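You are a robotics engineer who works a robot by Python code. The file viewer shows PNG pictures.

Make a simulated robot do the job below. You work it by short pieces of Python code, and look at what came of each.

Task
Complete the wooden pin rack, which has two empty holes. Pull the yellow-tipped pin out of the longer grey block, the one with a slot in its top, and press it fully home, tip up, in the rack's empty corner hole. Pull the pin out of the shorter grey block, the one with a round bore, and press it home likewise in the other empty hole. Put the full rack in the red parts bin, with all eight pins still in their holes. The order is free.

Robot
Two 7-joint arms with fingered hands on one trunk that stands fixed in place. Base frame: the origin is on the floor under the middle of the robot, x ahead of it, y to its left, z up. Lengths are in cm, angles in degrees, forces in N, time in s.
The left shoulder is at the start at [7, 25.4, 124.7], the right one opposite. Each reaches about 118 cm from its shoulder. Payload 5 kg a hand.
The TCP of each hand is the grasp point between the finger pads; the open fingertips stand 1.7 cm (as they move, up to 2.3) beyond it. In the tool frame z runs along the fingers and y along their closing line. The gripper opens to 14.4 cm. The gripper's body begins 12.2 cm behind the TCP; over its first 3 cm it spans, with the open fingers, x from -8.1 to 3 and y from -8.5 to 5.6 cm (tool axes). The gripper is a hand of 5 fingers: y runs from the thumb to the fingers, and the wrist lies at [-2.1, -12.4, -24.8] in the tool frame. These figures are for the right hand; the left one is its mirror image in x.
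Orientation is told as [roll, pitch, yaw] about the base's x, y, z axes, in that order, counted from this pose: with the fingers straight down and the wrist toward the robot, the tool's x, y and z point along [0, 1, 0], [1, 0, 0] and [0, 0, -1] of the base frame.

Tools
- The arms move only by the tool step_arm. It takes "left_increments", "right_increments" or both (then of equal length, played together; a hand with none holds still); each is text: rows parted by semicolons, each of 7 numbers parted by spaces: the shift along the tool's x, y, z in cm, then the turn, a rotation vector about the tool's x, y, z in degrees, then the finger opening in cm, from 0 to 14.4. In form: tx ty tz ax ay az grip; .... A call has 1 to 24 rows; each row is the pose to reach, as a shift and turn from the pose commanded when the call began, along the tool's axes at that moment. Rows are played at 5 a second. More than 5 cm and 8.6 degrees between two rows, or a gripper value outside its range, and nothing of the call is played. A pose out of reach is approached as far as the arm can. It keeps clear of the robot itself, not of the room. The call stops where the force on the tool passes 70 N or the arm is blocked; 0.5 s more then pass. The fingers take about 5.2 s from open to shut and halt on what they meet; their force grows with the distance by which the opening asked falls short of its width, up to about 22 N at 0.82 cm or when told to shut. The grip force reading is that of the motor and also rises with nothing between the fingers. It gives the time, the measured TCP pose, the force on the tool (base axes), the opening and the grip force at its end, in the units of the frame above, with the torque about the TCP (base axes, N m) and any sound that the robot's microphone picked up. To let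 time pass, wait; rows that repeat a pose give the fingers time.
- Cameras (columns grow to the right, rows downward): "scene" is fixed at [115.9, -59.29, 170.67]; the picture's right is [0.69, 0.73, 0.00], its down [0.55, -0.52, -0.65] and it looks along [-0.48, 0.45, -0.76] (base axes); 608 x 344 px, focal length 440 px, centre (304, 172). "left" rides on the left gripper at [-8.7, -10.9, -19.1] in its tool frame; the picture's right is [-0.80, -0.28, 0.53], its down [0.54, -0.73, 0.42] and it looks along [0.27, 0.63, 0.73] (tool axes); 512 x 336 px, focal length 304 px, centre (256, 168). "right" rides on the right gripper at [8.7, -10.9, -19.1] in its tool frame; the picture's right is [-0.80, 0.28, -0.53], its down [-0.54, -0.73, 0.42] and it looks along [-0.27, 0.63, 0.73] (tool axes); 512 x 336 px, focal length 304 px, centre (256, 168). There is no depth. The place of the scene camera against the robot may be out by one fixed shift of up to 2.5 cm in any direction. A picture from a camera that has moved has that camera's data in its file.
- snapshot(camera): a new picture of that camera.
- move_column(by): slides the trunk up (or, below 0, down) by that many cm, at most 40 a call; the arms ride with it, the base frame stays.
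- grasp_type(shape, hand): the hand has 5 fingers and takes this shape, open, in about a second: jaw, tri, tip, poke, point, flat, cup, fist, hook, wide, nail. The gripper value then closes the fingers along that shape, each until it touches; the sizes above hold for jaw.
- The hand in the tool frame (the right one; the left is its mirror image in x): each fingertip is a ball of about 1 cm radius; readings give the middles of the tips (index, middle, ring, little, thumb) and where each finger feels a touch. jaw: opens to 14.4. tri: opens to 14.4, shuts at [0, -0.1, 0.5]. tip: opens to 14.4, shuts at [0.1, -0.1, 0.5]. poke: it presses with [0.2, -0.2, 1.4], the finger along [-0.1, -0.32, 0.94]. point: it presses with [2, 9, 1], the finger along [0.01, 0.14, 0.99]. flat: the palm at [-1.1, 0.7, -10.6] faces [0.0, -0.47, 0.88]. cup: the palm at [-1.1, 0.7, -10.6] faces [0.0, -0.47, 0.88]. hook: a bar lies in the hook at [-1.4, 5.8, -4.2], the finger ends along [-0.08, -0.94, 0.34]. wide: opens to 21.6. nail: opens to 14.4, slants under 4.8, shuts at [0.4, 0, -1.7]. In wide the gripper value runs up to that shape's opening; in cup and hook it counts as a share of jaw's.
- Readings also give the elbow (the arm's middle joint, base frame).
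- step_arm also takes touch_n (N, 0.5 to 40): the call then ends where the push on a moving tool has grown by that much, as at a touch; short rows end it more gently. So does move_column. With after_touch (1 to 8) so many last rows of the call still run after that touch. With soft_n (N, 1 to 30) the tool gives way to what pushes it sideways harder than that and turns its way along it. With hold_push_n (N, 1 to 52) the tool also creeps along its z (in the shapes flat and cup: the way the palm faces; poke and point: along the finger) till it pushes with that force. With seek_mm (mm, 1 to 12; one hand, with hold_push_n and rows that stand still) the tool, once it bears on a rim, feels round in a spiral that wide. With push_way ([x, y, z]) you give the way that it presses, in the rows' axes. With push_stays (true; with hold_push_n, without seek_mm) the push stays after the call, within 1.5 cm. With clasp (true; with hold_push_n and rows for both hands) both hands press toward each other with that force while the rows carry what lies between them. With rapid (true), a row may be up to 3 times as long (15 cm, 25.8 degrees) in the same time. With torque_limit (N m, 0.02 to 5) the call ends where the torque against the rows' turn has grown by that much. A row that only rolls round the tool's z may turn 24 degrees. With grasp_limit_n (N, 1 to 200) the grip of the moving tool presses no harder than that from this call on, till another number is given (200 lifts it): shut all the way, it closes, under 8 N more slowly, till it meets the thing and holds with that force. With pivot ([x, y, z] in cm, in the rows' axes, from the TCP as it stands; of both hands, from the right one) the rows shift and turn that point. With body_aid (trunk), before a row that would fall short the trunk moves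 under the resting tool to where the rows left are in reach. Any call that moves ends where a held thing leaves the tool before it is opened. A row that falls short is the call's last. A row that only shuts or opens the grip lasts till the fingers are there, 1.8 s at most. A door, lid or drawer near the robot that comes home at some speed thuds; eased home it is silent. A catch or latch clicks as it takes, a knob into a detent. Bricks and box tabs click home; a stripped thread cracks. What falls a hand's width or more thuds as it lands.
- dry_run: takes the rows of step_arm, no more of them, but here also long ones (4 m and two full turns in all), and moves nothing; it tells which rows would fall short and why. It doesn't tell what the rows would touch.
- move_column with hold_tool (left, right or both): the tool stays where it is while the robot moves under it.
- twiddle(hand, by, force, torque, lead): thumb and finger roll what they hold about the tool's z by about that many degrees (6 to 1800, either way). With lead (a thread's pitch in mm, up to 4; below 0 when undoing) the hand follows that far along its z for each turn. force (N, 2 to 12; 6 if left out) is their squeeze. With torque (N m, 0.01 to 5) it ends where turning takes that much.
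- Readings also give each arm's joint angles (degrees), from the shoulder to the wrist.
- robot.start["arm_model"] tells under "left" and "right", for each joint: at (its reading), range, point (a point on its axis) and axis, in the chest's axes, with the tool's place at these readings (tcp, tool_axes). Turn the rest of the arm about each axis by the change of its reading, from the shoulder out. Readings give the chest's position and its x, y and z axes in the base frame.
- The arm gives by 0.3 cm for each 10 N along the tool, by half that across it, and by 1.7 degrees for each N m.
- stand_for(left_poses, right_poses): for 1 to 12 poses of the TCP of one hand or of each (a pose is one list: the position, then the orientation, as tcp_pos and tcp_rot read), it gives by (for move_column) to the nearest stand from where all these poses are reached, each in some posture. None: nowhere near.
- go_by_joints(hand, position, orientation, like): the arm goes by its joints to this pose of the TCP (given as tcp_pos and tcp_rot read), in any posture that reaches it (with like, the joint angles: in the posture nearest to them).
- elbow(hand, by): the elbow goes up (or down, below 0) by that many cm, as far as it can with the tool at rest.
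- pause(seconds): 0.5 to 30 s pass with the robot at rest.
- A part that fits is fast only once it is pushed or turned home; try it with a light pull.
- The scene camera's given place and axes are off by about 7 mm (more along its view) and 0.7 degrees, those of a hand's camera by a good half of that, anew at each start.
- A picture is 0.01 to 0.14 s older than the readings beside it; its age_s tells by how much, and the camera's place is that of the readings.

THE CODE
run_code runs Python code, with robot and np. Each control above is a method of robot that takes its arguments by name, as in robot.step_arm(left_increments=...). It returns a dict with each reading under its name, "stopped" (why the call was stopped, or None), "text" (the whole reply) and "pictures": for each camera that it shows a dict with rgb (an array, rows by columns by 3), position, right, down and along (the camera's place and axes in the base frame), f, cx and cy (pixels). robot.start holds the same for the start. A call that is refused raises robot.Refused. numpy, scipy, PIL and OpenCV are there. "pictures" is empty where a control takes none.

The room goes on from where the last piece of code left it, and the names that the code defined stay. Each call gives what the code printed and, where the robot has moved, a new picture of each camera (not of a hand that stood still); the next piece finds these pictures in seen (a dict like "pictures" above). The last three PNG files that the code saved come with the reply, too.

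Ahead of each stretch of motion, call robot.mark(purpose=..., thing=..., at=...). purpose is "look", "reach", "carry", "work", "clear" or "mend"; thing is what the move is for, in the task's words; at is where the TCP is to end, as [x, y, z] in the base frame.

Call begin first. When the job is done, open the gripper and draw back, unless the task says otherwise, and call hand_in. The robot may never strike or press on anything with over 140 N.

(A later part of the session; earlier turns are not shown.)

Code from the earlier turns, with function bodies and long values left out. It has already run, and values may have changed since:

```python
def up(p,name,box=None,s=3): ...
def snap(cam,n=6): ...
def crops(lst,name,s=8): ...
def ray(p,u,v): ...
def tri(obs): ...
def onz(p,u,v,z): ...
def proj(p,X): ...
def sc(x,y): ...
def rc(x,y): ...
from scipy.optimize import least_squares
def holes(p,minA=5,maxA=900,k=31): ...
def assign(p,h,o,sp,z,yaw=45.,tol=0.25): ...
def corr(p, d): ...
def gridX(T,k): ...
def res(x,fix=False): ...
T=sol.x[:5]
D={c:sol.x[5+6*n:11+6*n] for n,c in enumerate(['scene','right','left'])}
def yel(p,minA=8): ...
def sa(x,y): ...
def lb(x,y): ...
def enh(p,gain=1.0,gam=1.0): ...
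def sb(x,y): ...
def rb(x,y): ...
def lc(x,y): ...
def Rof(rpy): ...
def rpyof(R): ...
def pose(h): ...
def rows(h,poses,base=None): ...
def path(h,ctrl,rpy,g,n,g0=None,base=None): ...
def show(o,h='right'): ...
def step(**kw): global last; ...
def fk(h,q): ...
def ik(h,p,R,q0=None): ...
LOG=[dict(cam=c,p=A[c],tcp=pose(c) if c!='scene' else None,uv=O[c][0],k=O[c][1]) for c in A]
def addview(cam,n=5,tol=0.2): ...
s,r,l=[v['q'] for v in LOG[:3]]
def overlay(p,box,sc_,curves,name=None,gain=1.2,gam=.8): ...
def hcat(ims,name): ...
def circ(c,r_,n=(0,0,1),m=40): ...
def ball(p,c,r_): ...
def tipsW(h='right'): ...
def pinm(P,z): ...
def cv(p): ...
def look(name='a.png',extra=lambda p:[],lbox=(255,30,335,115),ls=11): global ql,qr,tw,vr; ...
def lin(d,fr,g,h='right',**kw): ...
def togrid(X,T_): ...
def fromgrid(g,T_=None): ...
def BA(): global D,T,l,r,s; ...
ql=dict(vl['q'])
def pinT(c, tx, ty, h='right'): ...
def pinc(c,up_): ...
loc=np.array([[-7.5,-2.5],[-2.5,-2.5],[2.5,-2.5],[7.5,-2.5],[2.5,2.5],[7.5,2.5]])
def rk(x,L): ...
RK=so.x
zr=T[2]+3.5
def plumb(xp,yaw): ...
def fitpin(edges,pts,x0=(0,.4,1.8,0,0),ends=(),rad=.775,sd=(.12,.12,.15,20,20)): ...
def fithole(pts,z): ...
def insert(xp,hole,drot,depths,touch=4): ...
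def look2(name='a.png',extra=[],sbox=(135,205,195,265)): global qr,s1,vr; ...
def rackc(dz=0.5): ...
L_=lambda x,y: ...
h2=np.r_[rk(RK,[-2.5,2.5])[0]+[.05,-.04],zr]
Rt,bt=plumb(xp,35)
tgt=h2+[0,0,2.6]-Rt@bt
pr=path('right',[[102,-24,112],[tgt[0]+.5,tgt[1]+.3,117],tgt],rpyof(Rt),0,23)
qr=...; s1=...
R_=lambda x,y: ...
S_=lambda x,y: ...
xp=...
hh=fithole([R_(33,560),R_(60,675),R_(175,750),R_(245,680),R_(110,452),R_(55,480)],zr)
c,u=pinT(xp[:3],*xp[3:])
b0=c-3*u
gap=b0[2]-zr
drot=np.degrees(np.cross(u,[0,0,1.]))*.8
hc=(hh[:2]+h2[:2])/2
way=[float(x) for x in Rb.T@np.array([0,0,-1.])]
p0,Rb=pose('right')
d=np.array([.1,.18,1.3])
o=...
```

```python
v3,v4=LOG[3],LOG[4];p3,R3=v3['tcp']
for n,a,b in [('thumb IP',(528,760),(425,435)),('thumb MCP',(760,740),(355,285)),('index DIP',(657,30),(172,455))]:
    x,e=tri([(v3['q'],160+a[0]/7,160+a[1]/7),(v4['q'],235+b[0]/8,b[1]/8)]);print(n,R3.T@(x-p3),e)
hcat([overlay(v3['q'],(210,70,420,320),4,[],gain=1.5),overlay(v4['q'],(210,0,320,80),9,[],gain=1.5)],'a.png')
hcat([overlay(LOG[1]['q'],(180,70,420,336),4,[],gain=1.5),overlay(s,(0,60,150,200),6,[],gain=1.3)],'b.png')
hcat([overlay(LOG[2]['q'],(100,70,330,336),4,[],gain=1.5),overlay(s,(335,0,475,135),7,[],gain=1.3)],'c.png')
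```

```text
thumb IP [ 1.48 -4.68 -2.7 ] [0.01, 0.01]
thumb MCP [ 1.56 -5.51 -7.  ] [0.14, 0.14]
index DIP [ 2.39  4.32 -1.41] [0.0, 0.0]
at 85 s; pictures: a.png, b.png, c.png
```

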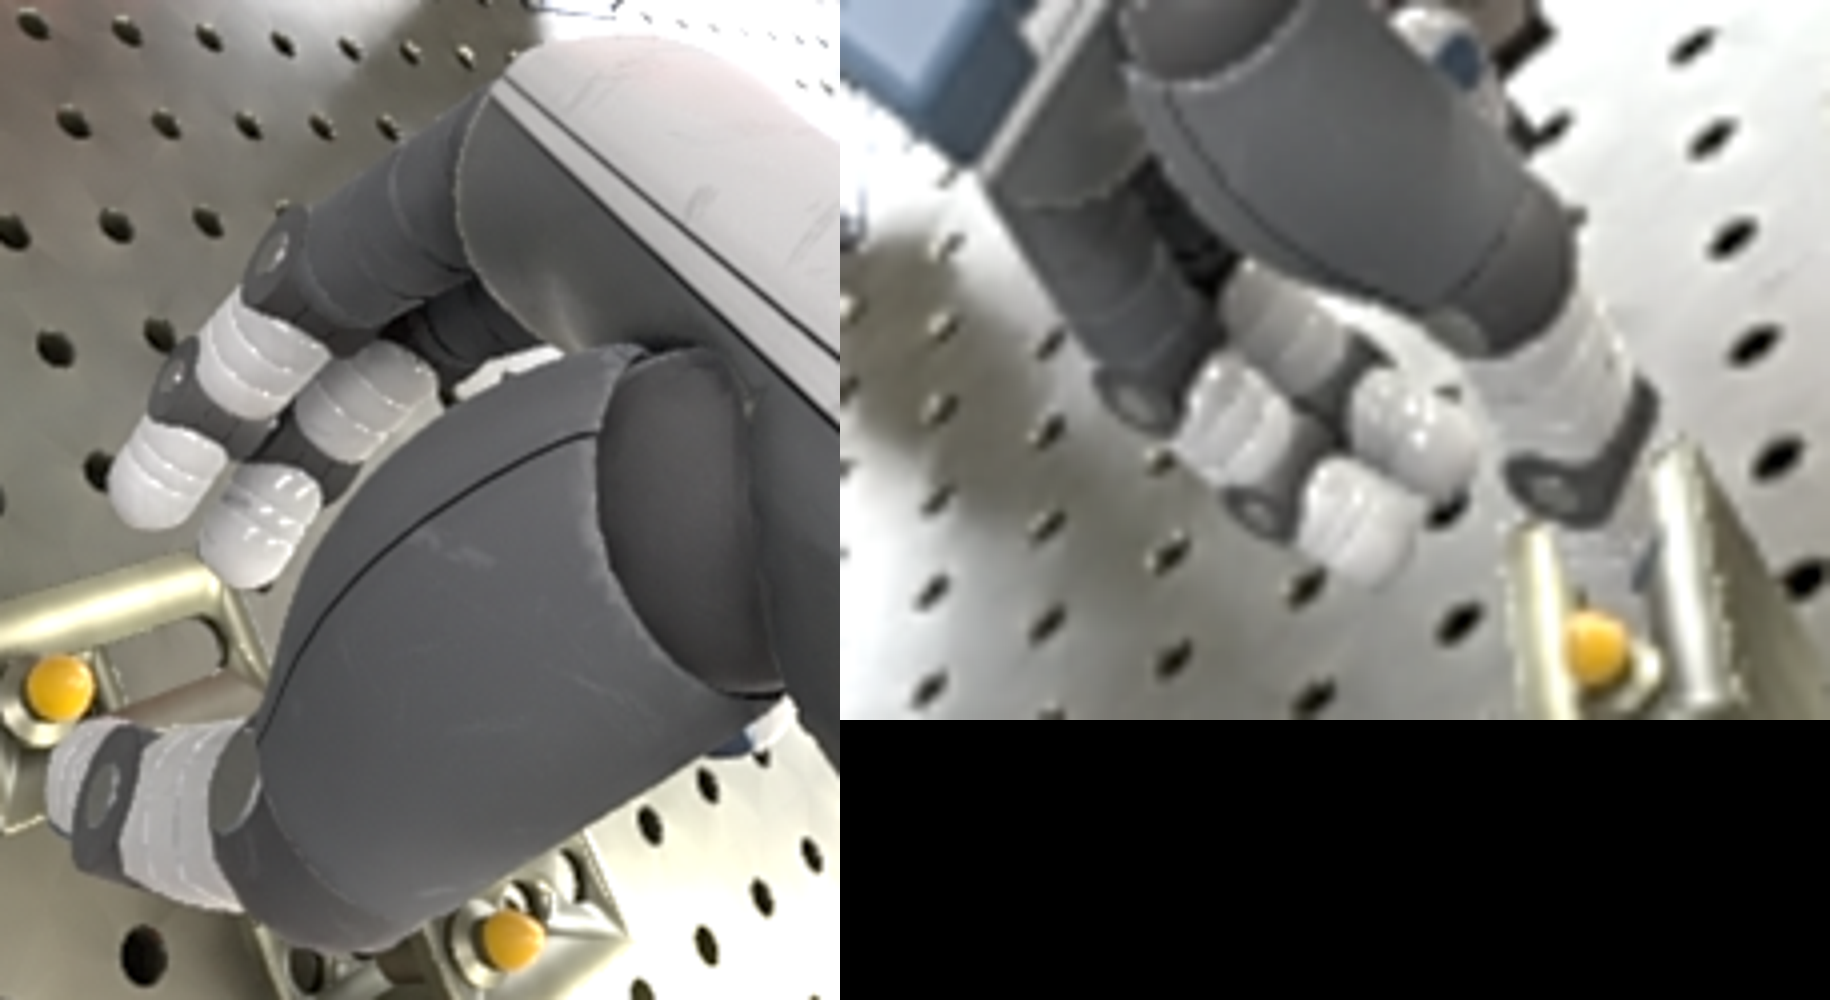

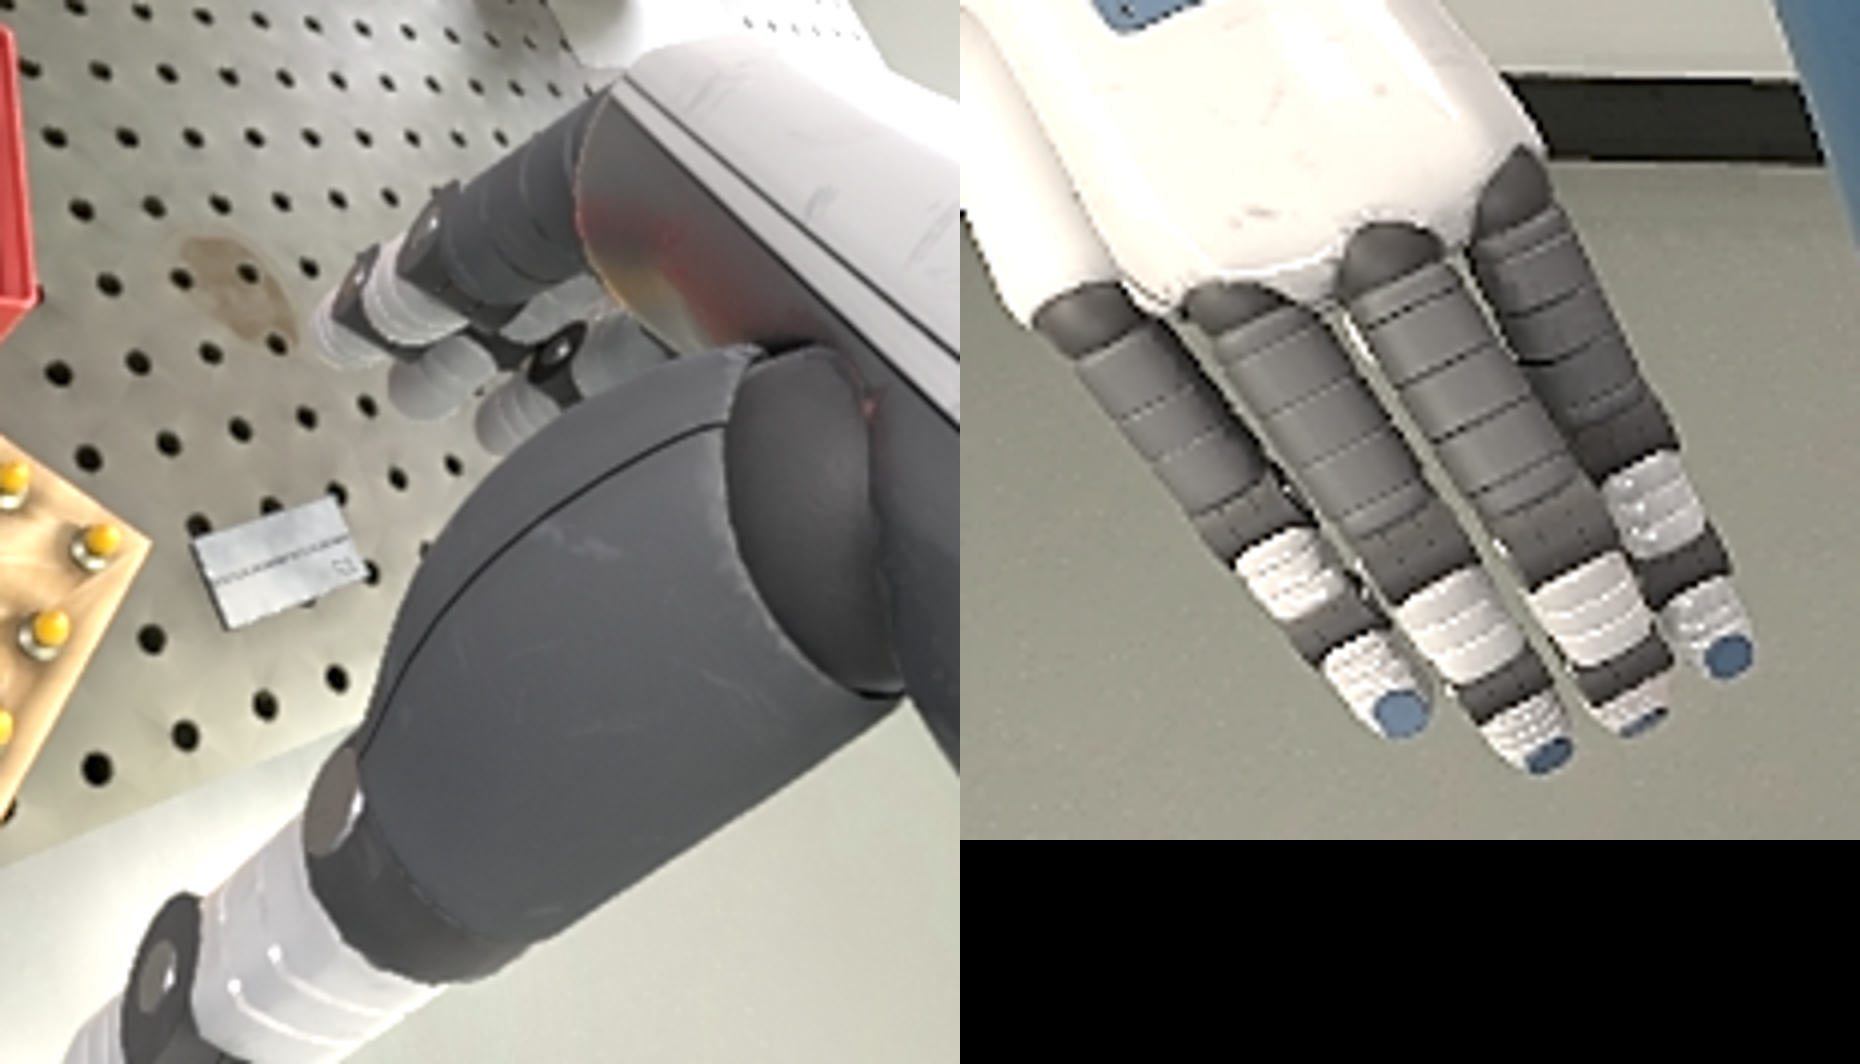

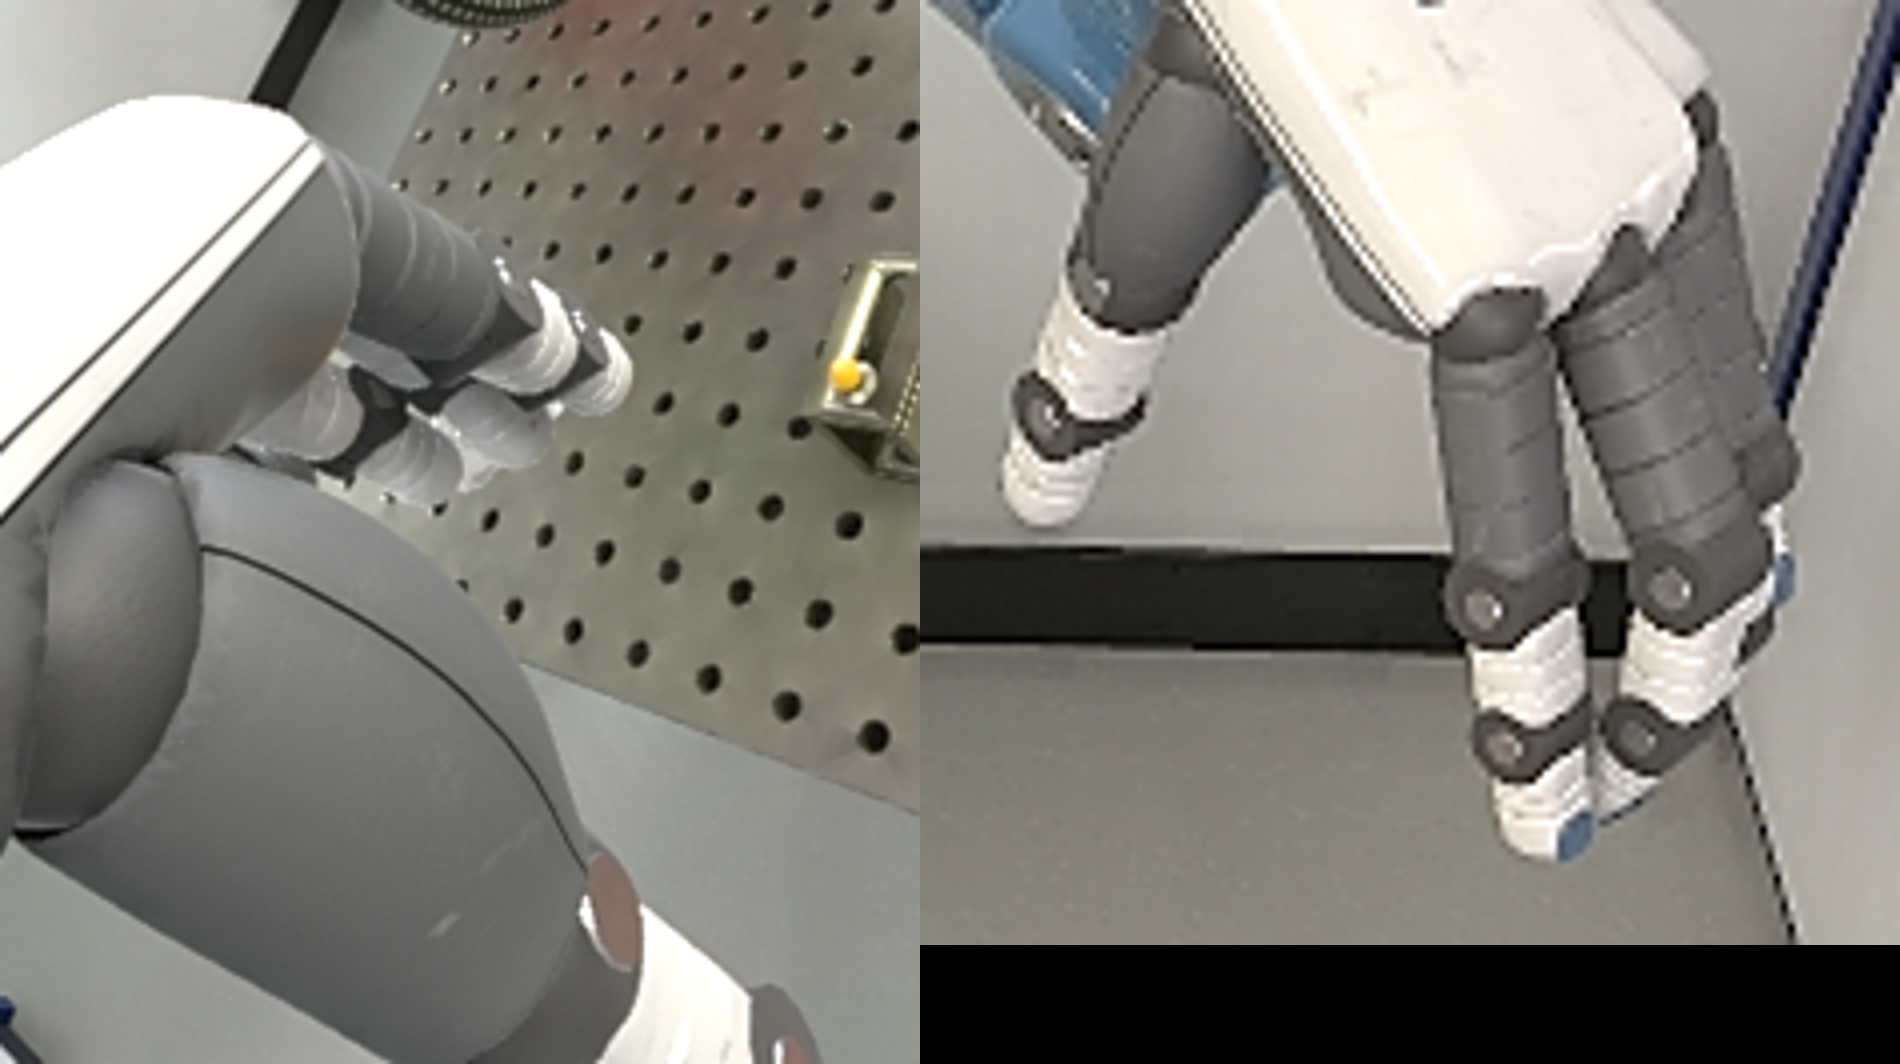

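```python
x,e=tri([(v3['q'],210+272/4,70+252/4),(v4['q'],210+(1130-840)/9,403/9)]);print('index PIP 4.1',R3.T@(x-p3),e)
pl0,Rl0=LOG[2]['tcp']
for n,a,b in [('thumb IP',(800,1062),(1047,415)),('thumb MCP',(612,910),(1098,287)),('index DIP',(585,330),(1503,745)),('index PIP',(503,275),(1483,607))]:
    x,e=tri([(l,100+a[0]/4,70+a[1]/4),(s,335+(b[0]-920)/7,b[1]/7)]);print(n,'14.4',Rl0.T@(x-pl0),e)
# bin again, with present calibration
zrim=T[2]+12.62
pts={'FL':onz(*rb(205,92),zrim),'BL':onz(*rb(1465,415),zrim),'BR':onz(*rb(1517,972),zrim),'FR':onz(*rb(85,780),zrim)}
a=pts['BR']-pts['FR']+pts['BL']-pts['FL'];a[2]=0;a/=np.linalg.norm(a);binA=a;binB=np.array([-a[1],a[0],0]);binC=np.mean(list(pts.values()),0);print(binC,np.degrees(np.arctan2(a[1],a[0])))
def rect(c,a,b,la,lb,z,m=30):
    t=np.linspace(-1,1,m);o=np.ones(m);U=np.r_[t,t,o,-o];V=np.r_[o,-o,t,t];X=np.r_[c[:2],z]+np.outer(U*la,a)+np.outer(V*lb,b);return X
def binc():return [(rect(binC,binA,binB,11.75,7.4,zrim),(0,255,255)),(rect(binC,binA,binB,10.9,6.55,T[2]+.9),(0,255,0)),(rect(binC,binA,binB,11.5,7.1,T[2]),(255,255,0))]
hcat([overlay(s1,(210,165,340,320),6,binc()),overlay(qr,(100,0,350,200),4,binc())],'a.png')
overlay(LOG[9]['q'],(10,0,300,145),6,binc(),'b.png',gain=1.5)
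hcat([overlay(r,(0,25,200,185),6,binc()),overlay(LOG[4]['q'],(440,0,512,120),8,binc())],'c.png')
```

```text
index PIP 4.1 [ 2.81  5.06 -5.03] [0.01, 0.01]
thumb IP 14.4 [-1.51 -7.24 -2.83] [0.08, 0.08]
thumb MCP 14.4 [-1.82 -5.84 -7.19] [0.08, 0.08]
index DIP 14.4 [-1.97  7.32 -1.73] [0.0, 0.0]
index PIP 14.4 [-2.25  6.23 -5.22] [0.09, 0.09]
[ 75.3  -28.45  97.55] -58.638930806335736
at 85 s; pictures: a.png, b.png, c.png
```

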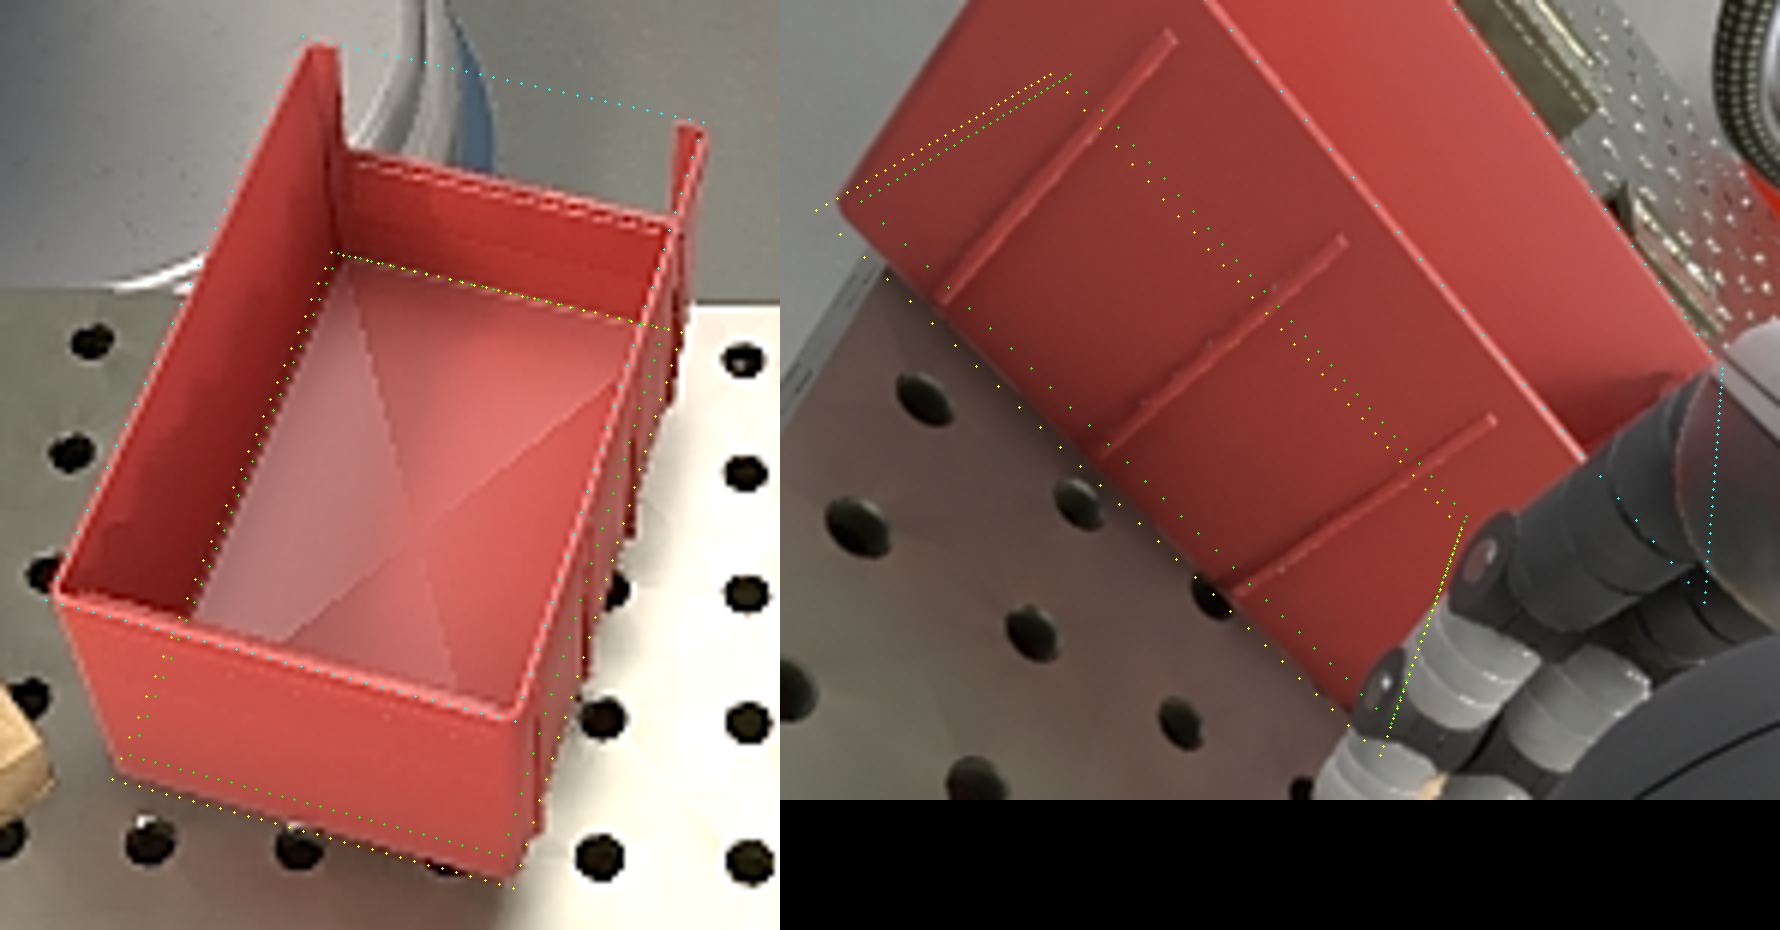

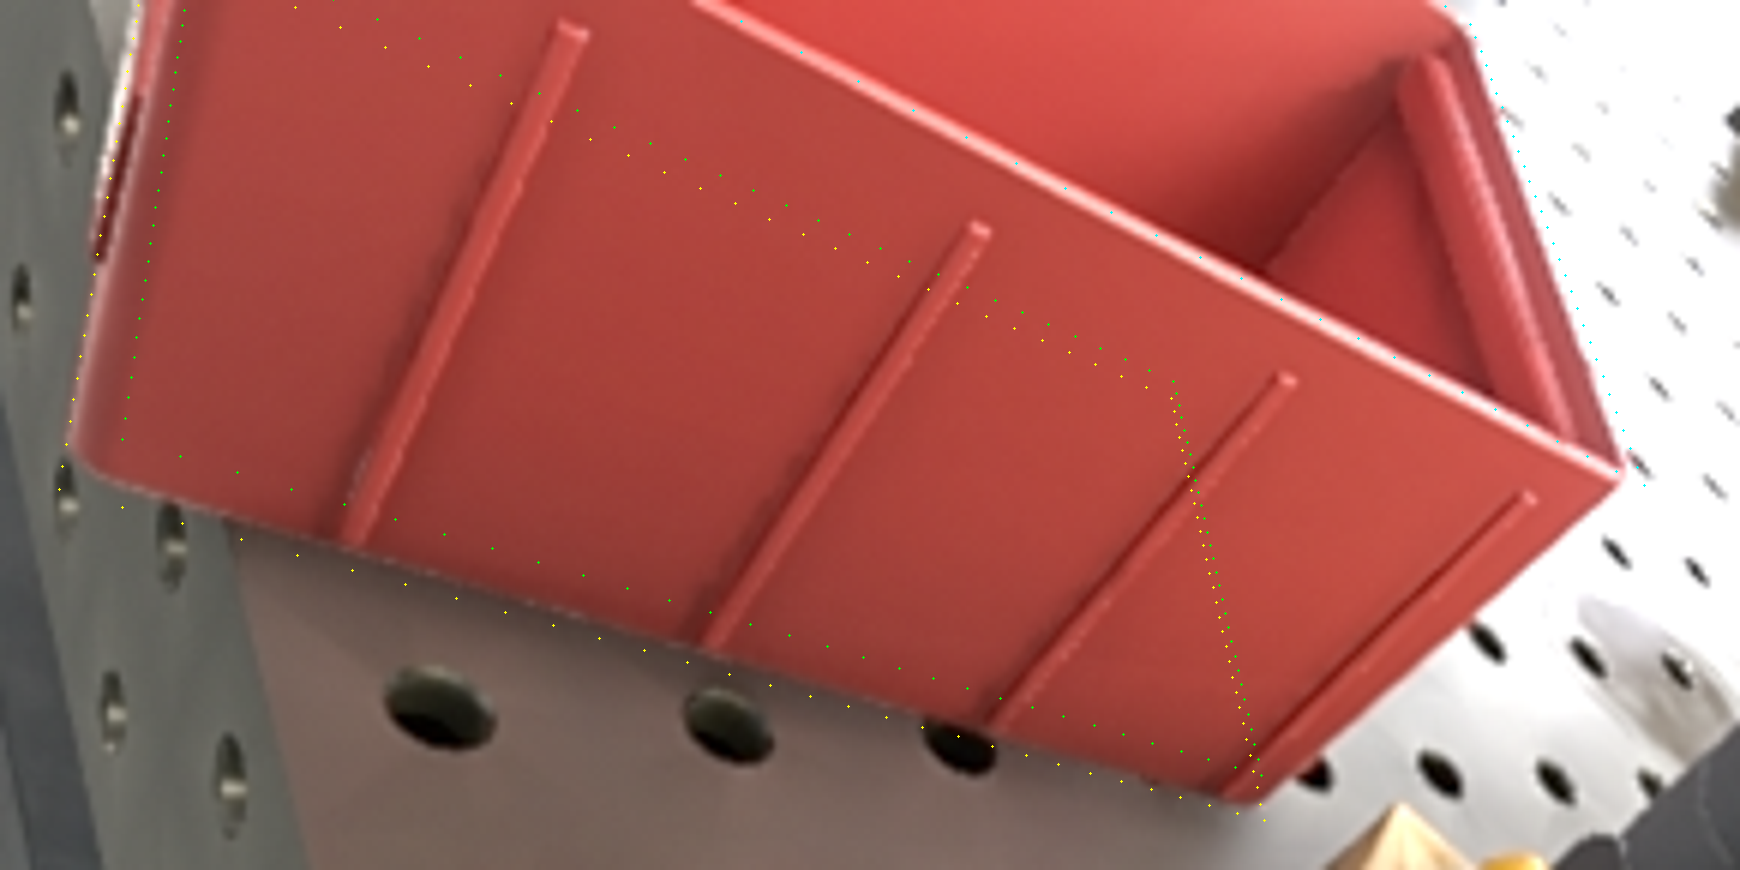

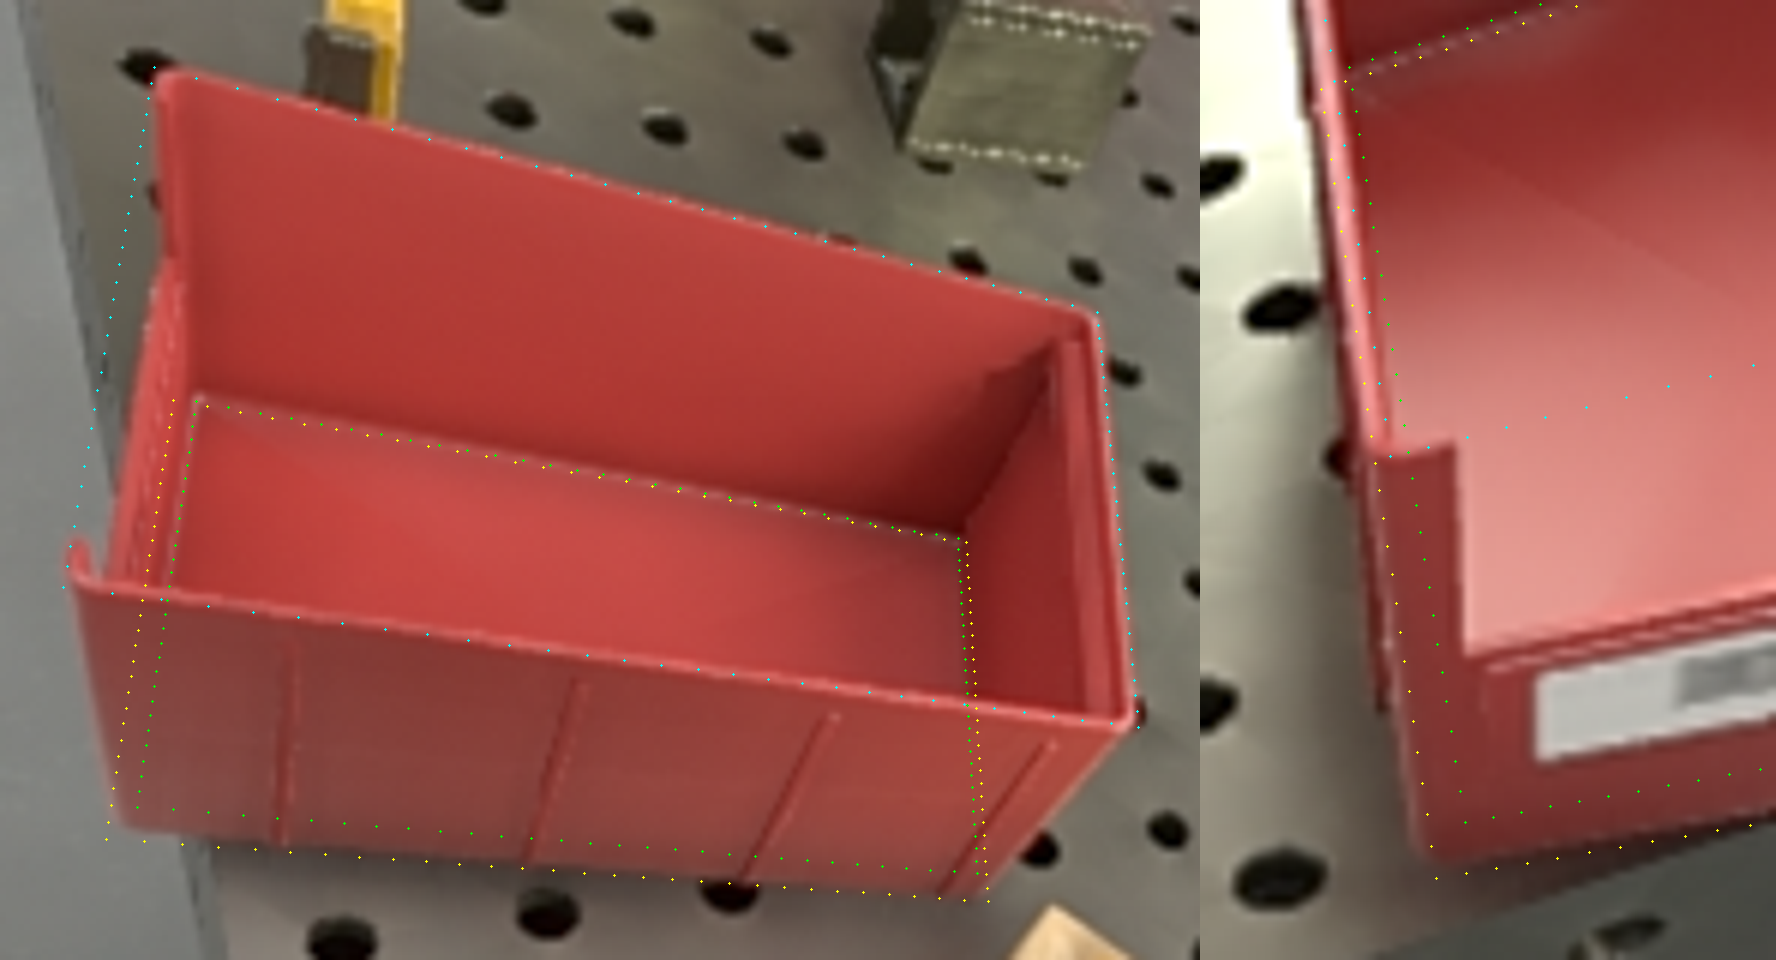

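```python
keep=LOG;LOG=[v for i,v in enumerate(keep) if i<6 or i in (9,16,17,len(keep)-4,len(keep)-1)]
BA();ALL=keep
rp=np.array([tri([sc(*a),rc(*b)])[0] for a,b in [((176,205),(1204,768)),((252,322),(1319,572)),((333,446),(1421,397)),((417,577),(1509,243)),((492,346),(1251,284)),((580,470),(1353,132))]])
RK=least_squares(lambda x:(rk(x,loc)-rp[:,:2]).ravel(),[64,-47,-4.]).x;zr=T[2]+3.5;print(RK,zr)
yawG=RK[2]+45;RG=Rof([0,0,yawG]);tG=np.r_[RK[:2],zr+1.85]-RG@[0,.15,0];print(tG,yawG)
pr=path('right',[[61.8,-46,95.0],[tG[0],tG[1],95.2],tG+[0,0,3.6]],[0,0,yawG],9.8,14,g0=2.4)
pr=[(p,R,min(9.8,2.4+.6*(i+1))) for i,(p,R,g) in enumerate(pr)]
print(robot.dry_run(right_increments=rows('right',pr))['text'])
yawB=np.degrees(np.arctan2(binA[1],binA[0]))+45
print(robot.dry_run(right_increments=rows('right',[pr[-1],(tG,RG,9),(tG+[-1,-1,15],Rof([0,0,15]),9),(np.r_[binC[:2],105.3],Rof([0,0,yawB]),9),(np.r_[binC[:2],91],Rof([0,0,yawB]),9)]))['text'])
robot.mark(purpose='reach',thing='the full pin rack',at=[float(x) for x in tG])
o=step(right_increments=rows('right',pr));show(o)
vr=addview('right');qr=vr['q'];s1=corr(snap('scene'),D['scene'])
hcat([overlay(qr,(130,130,330,336),5,rackc()),overlay(s1,(115,190,235,310),7,rackc())],'a.png')
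```

```text
T [49.643, -42.369, 84.93, 44.949, 5.0]
[[ 0.09 -0.46  2.22 -0.07 -0.11 -0.23]
 [ 0.11  0.17 -0.74  0.1  -0.01  0.28]
 [-0.27 -0.86 -0.15  0.15 -0.47 -0.01]]
per view max [0.05 0.04 0.12 0.05 0.11 0.06] last [ 0.01 -0.04 -0.02  0.05  0.04  0.06]
[ 63.92 -47.75  -4.15] 88.430281305076
[ 63.8  -47.85  90.28] 40.848356008648686
every row is in reach
right fingertips at the last pose, as now bent (base frame): [[64.6, -45.4, 93.2], [66.2, -47.2, 93.2], [65.3, -51.1, 101.7], [66.2, -52.4, 102.5], [62.0, -49.3, 93.4]]
every row is in reach
right fingertips at the last pose, as now bent (base frame): [[77.6, -27.7, 90.3], [77.0, -30.0, 90.3], [73.4, -31.5, 98.8], [72.8, -33.0, 99.6], [72.9, -27.8, 90.5]]
t 88.4 stopped None
   right_tcp_pos: [63.85, -47.74, 93.72]
   right_tcp_rot: [-0.1, -0.1, 41.1]
   right_wrist_force: [-0.4, -0.1, -0.5]
   right_ft_torque: [0.04, -0.03, -0.03]
   right_gripper_width: 9.51
   right_gripper_force: 0.0
   right_shape: tri
   right_fingertips: [[1.28, 5.79, 0.56], [-1.2, 5.79, 0.61], [-3.45, -0.98, -7.94], [-5.13, -1.2, -8.73], [0.05, -5.91, 0.31]]
   right_joint angles: [20.5, 77.3, -18.9, 108.9, 92.0, -60.5, -21.3]
   right_elbow: [13.9, -70.76, 115.2]
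   right joints allow a turn about the tool's z of: [170.0, -160.0]
   chest position: [0.63, -0.13, 124.67]
right holes 11 / 13 rms 0.26 dev [0.02 0.11 0.06 0.06 0.19 0.08]
at 88 s; pictures: scene, right, a.png
```

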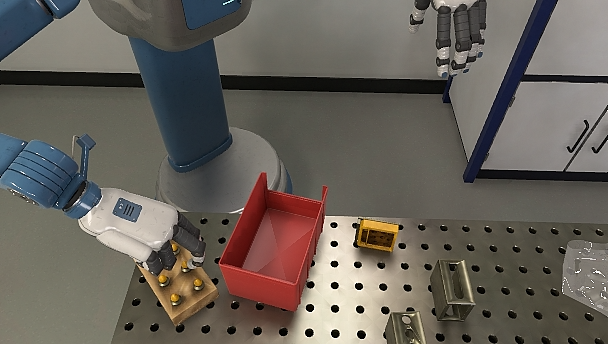

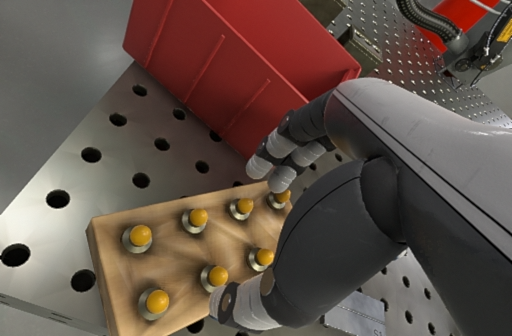

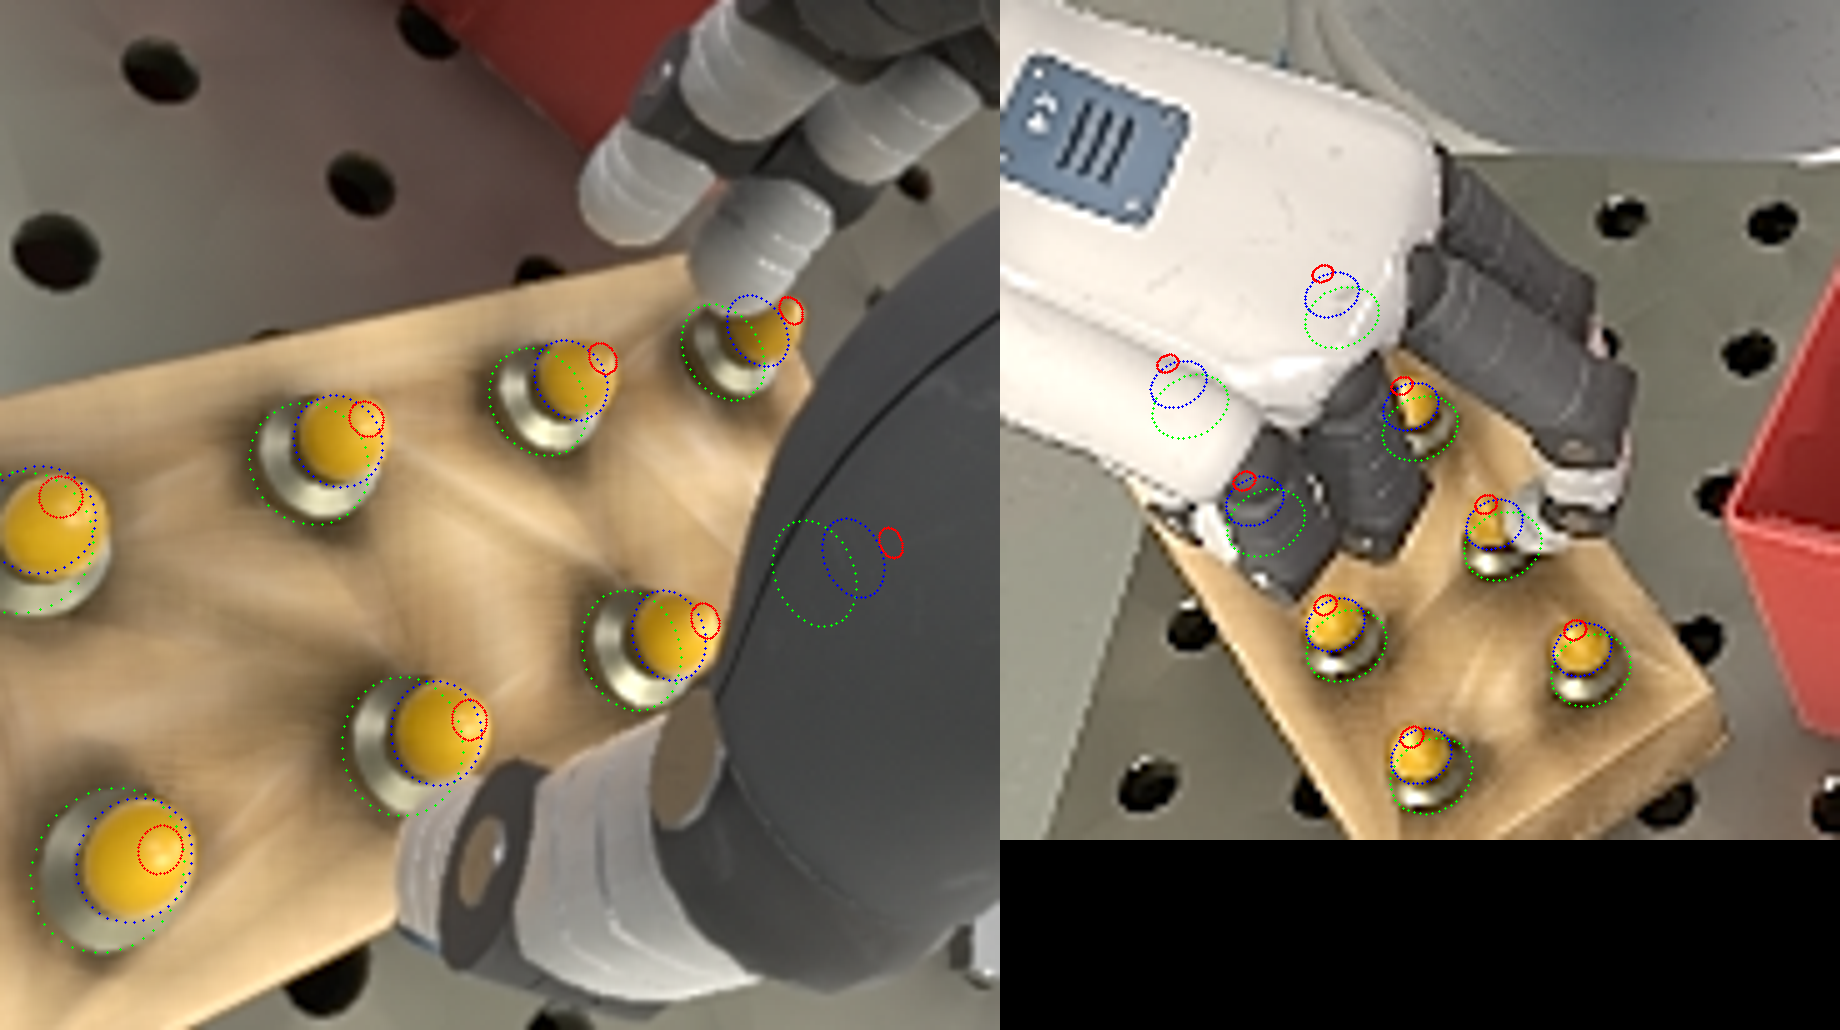

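```python
p0,Rb=pose('right')
zs=[93.4,92.95,92.45,91.95,91.5,91.1,90.8,90.6,90.45,90.35]
ps=[(np.r_[p0[:2]+(tG[:2]-p0[:2])*min(1,(i+1)/3),z],Rb,9.6) for i,z in enumerate(zs)]
o=step(right_increments=rows('right',ps),touch_n=2.5);show(o)
if o['right_tcp_pos'][2]<90.6:
    o=step(right_increments='0 0 0 0 0 0 0; 0 0 0 0 0 0 0');show(o)
vr=addview('right');qr=vr['q'];s1=corr(snap('scene'),D['scene']);VG=vr
hcat([overlay(qr,(130,130,330,336),5,rackc()),overlay(s1,(115,190,235,310),7,rackc())],'a.png')
```

```text
t 90.8 stopped None
   right_tcp_pos: [63.75, -47.9, 90.41]
   right_tcp_rot: [-0.1, -0.1, 41.1]
   right_wrist_force: [0.2, 0.3, 0.1]
   right_ft_torque: [-0.02, 0.0, -0.01]
   right_gripper_width: 9.65
   right_gripper_force: 0.0
   right_shape: tri
   right_fingertips: [[1.28, 5.79, 0.56], [-1.2, 5.79, 0.61], [-3.45, -0.98, -7.94], [-5.13, -1.2, -8.73], [0.05, -5.91, 0.31]]
   right_joint angles: [17.8, 76.7, -19.6, 108.1, 90.8, -57.5, -22.6]
   right_elbow: [14.1, -70.51, 114.48]
   right joints allow a turn about the tool's z of: [170.0, -160.0]
   chest position: [0.63, -0.13, 124.67]
t 96.2 stopped None
   right_tcp_pos: [63.79, -47.96, 90.81]
   right_tcp_rot: [-0.1, -0.1, 41.0]
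   right_wrist_force: [-0.7, -1.5, 5.3]
   right_mean force: [-0.43, -0.74, 4.97]
   right_ft_torque: [-0.05, 0.05, 0.0]
   right_gripper_width: 6.87
   right_gripper_force: 5.2
   right_shape: tri
   right_fingertips: [[1.26, 4.37, 0.52], [-1.24, 4.33, 0.5], [-3.47, -1.0, -8.41], [-5.22, -1.08, -9.2], [0.03, -4.66, 0.37]]
   right_touch: [[0.84, 4.12, 1.18], [-0.79, 3.98, 1.32], -, -, [-0.05, -4.02, 1.07]]
   right_joint angles: [18.1, 76.7, -19.6, 108.1, 90.8, -57.8, -22.5]
   right_elbow: [14.1, -70.51, 114.48]
   right joints allow a turn about the tool's z of: [170.0, -160.0]
   chest position: [0.62, -0.0, 124.55]
right holes 9 / 10 rms 0.34 dev [ 0.01  0.2  -0.13  0.13  0.16  0.07]
at 100 s; pictures: scene, right, a.png
```

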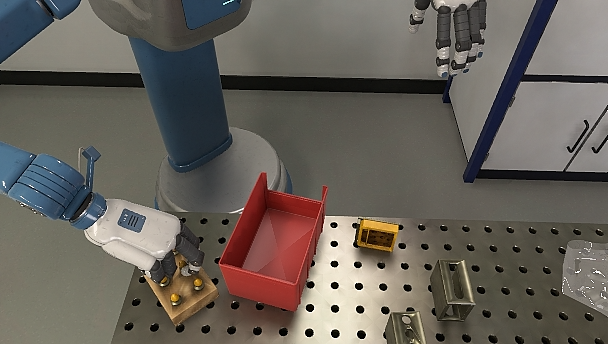

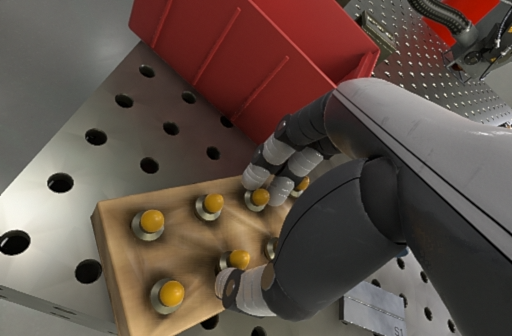

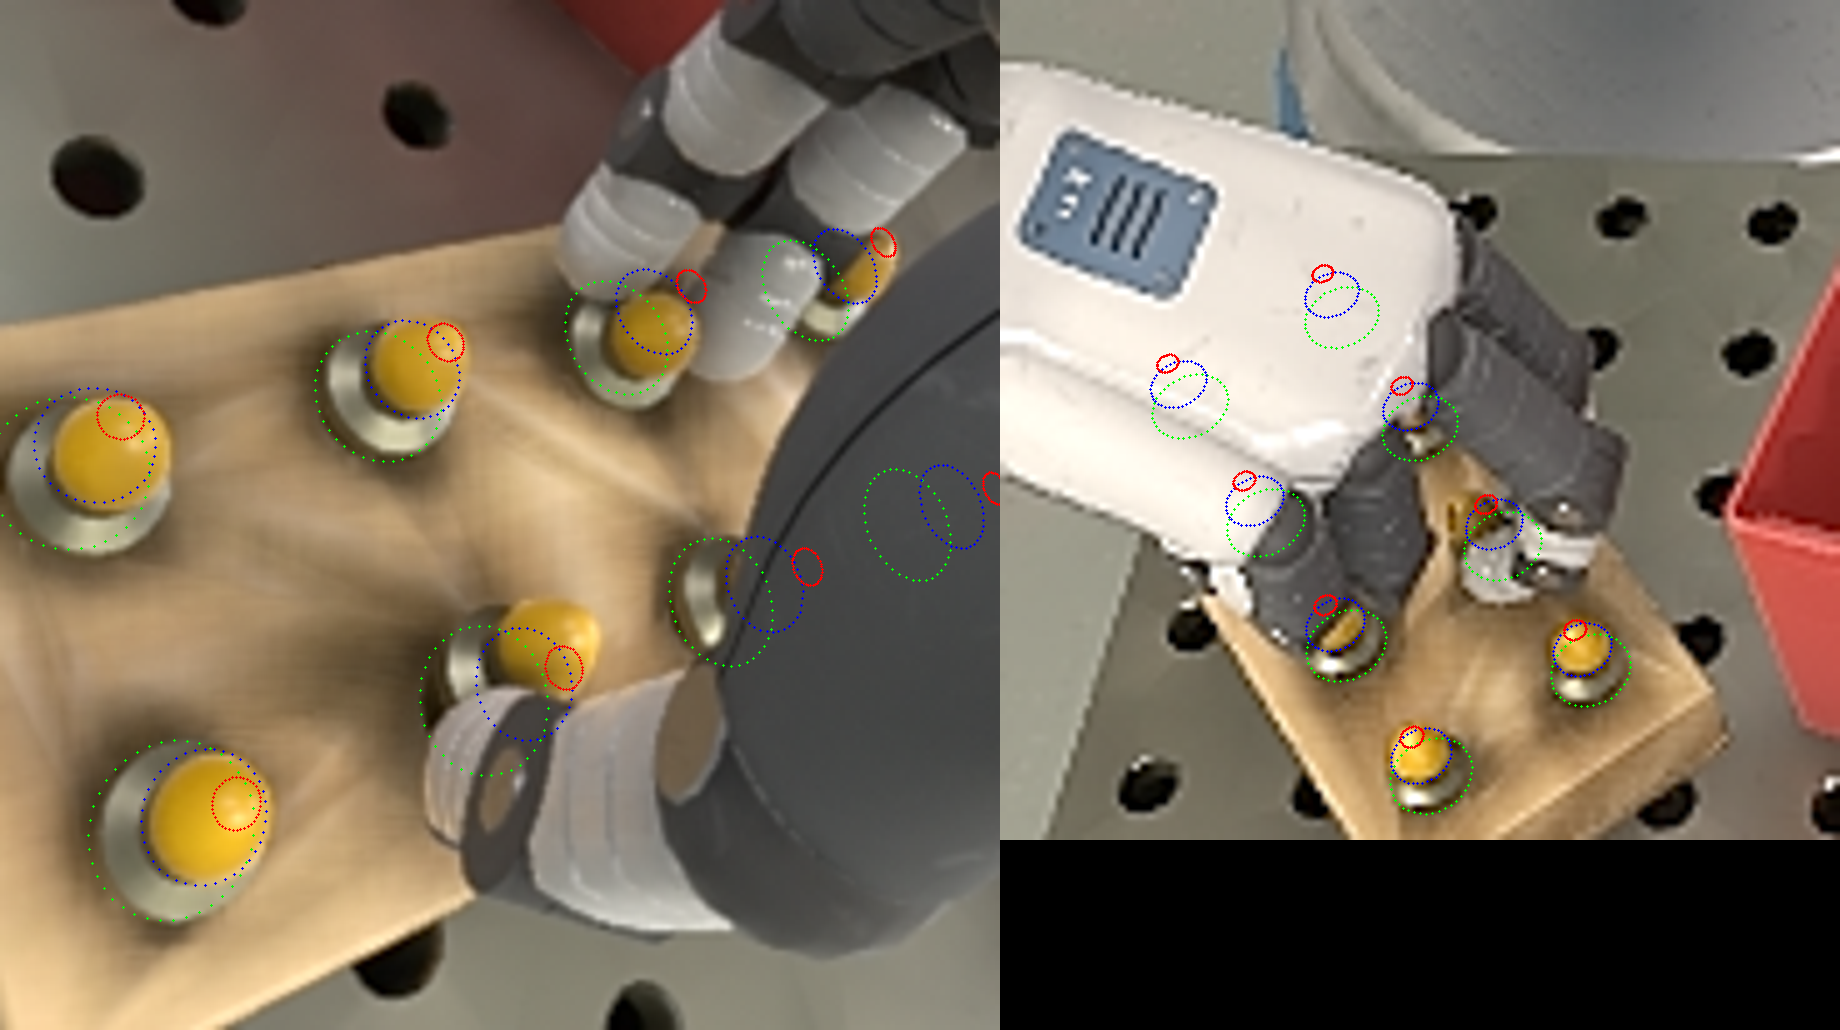

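```python
last=robot.pause(seconds=0.5);show(last)
vr=addview('right');qr=vr['q'];s1=corr(snap('scene'),D['scene'])
hcat([overlay(qr,(230,160,305,225),12,[],gain=1.5),overlay(qr,(205,240,270,315),12,[],gain=1.5)],'a.png')
```

```text
t 102.5 stopped None
   right_tcp_pos: [63.79, -47.96, 90.81]
   right_tcp_rot: [-0.1, -0.1, 41.0]
   right_wrist_force: [-0.4, -1.0, 6.0]
   right_mean force: [-0.11, -0.83, 6.41]
   right_ft_torque: [-0.03, 0.01, -0.05]
   right_gripper_width: 6.87
   right_gripper_force: 5.2
   right_shape: tri
   right_fingertips: [[1.26, 4.37, 0.52], [-1.24, 4.33, 0.5], [-3.47, -1.0, -8.41], [-5.22, -1.08, -9.2], [0.03, -4.66, 0.37]]
   right_touch: [[0.73, 4.08, 1.23], [-0.79, 3.98, 1.33], -, -, [-0.04, -3.98, 1.14]]
   right_joint angles: [18.1, 76.7, -19.6, 108.1, 90.8, -57.8, -22.5]
   right_elbow: [14.1, -70.51, 114.48]
   chest position: [0.62, -0.0, 124.55]
right holes 8 / 9 rms 0.35 dev [ 0.03  0.19 -0.13  0.12  0.13  0.06]
at 106 s; pictures: scene, a.png
```

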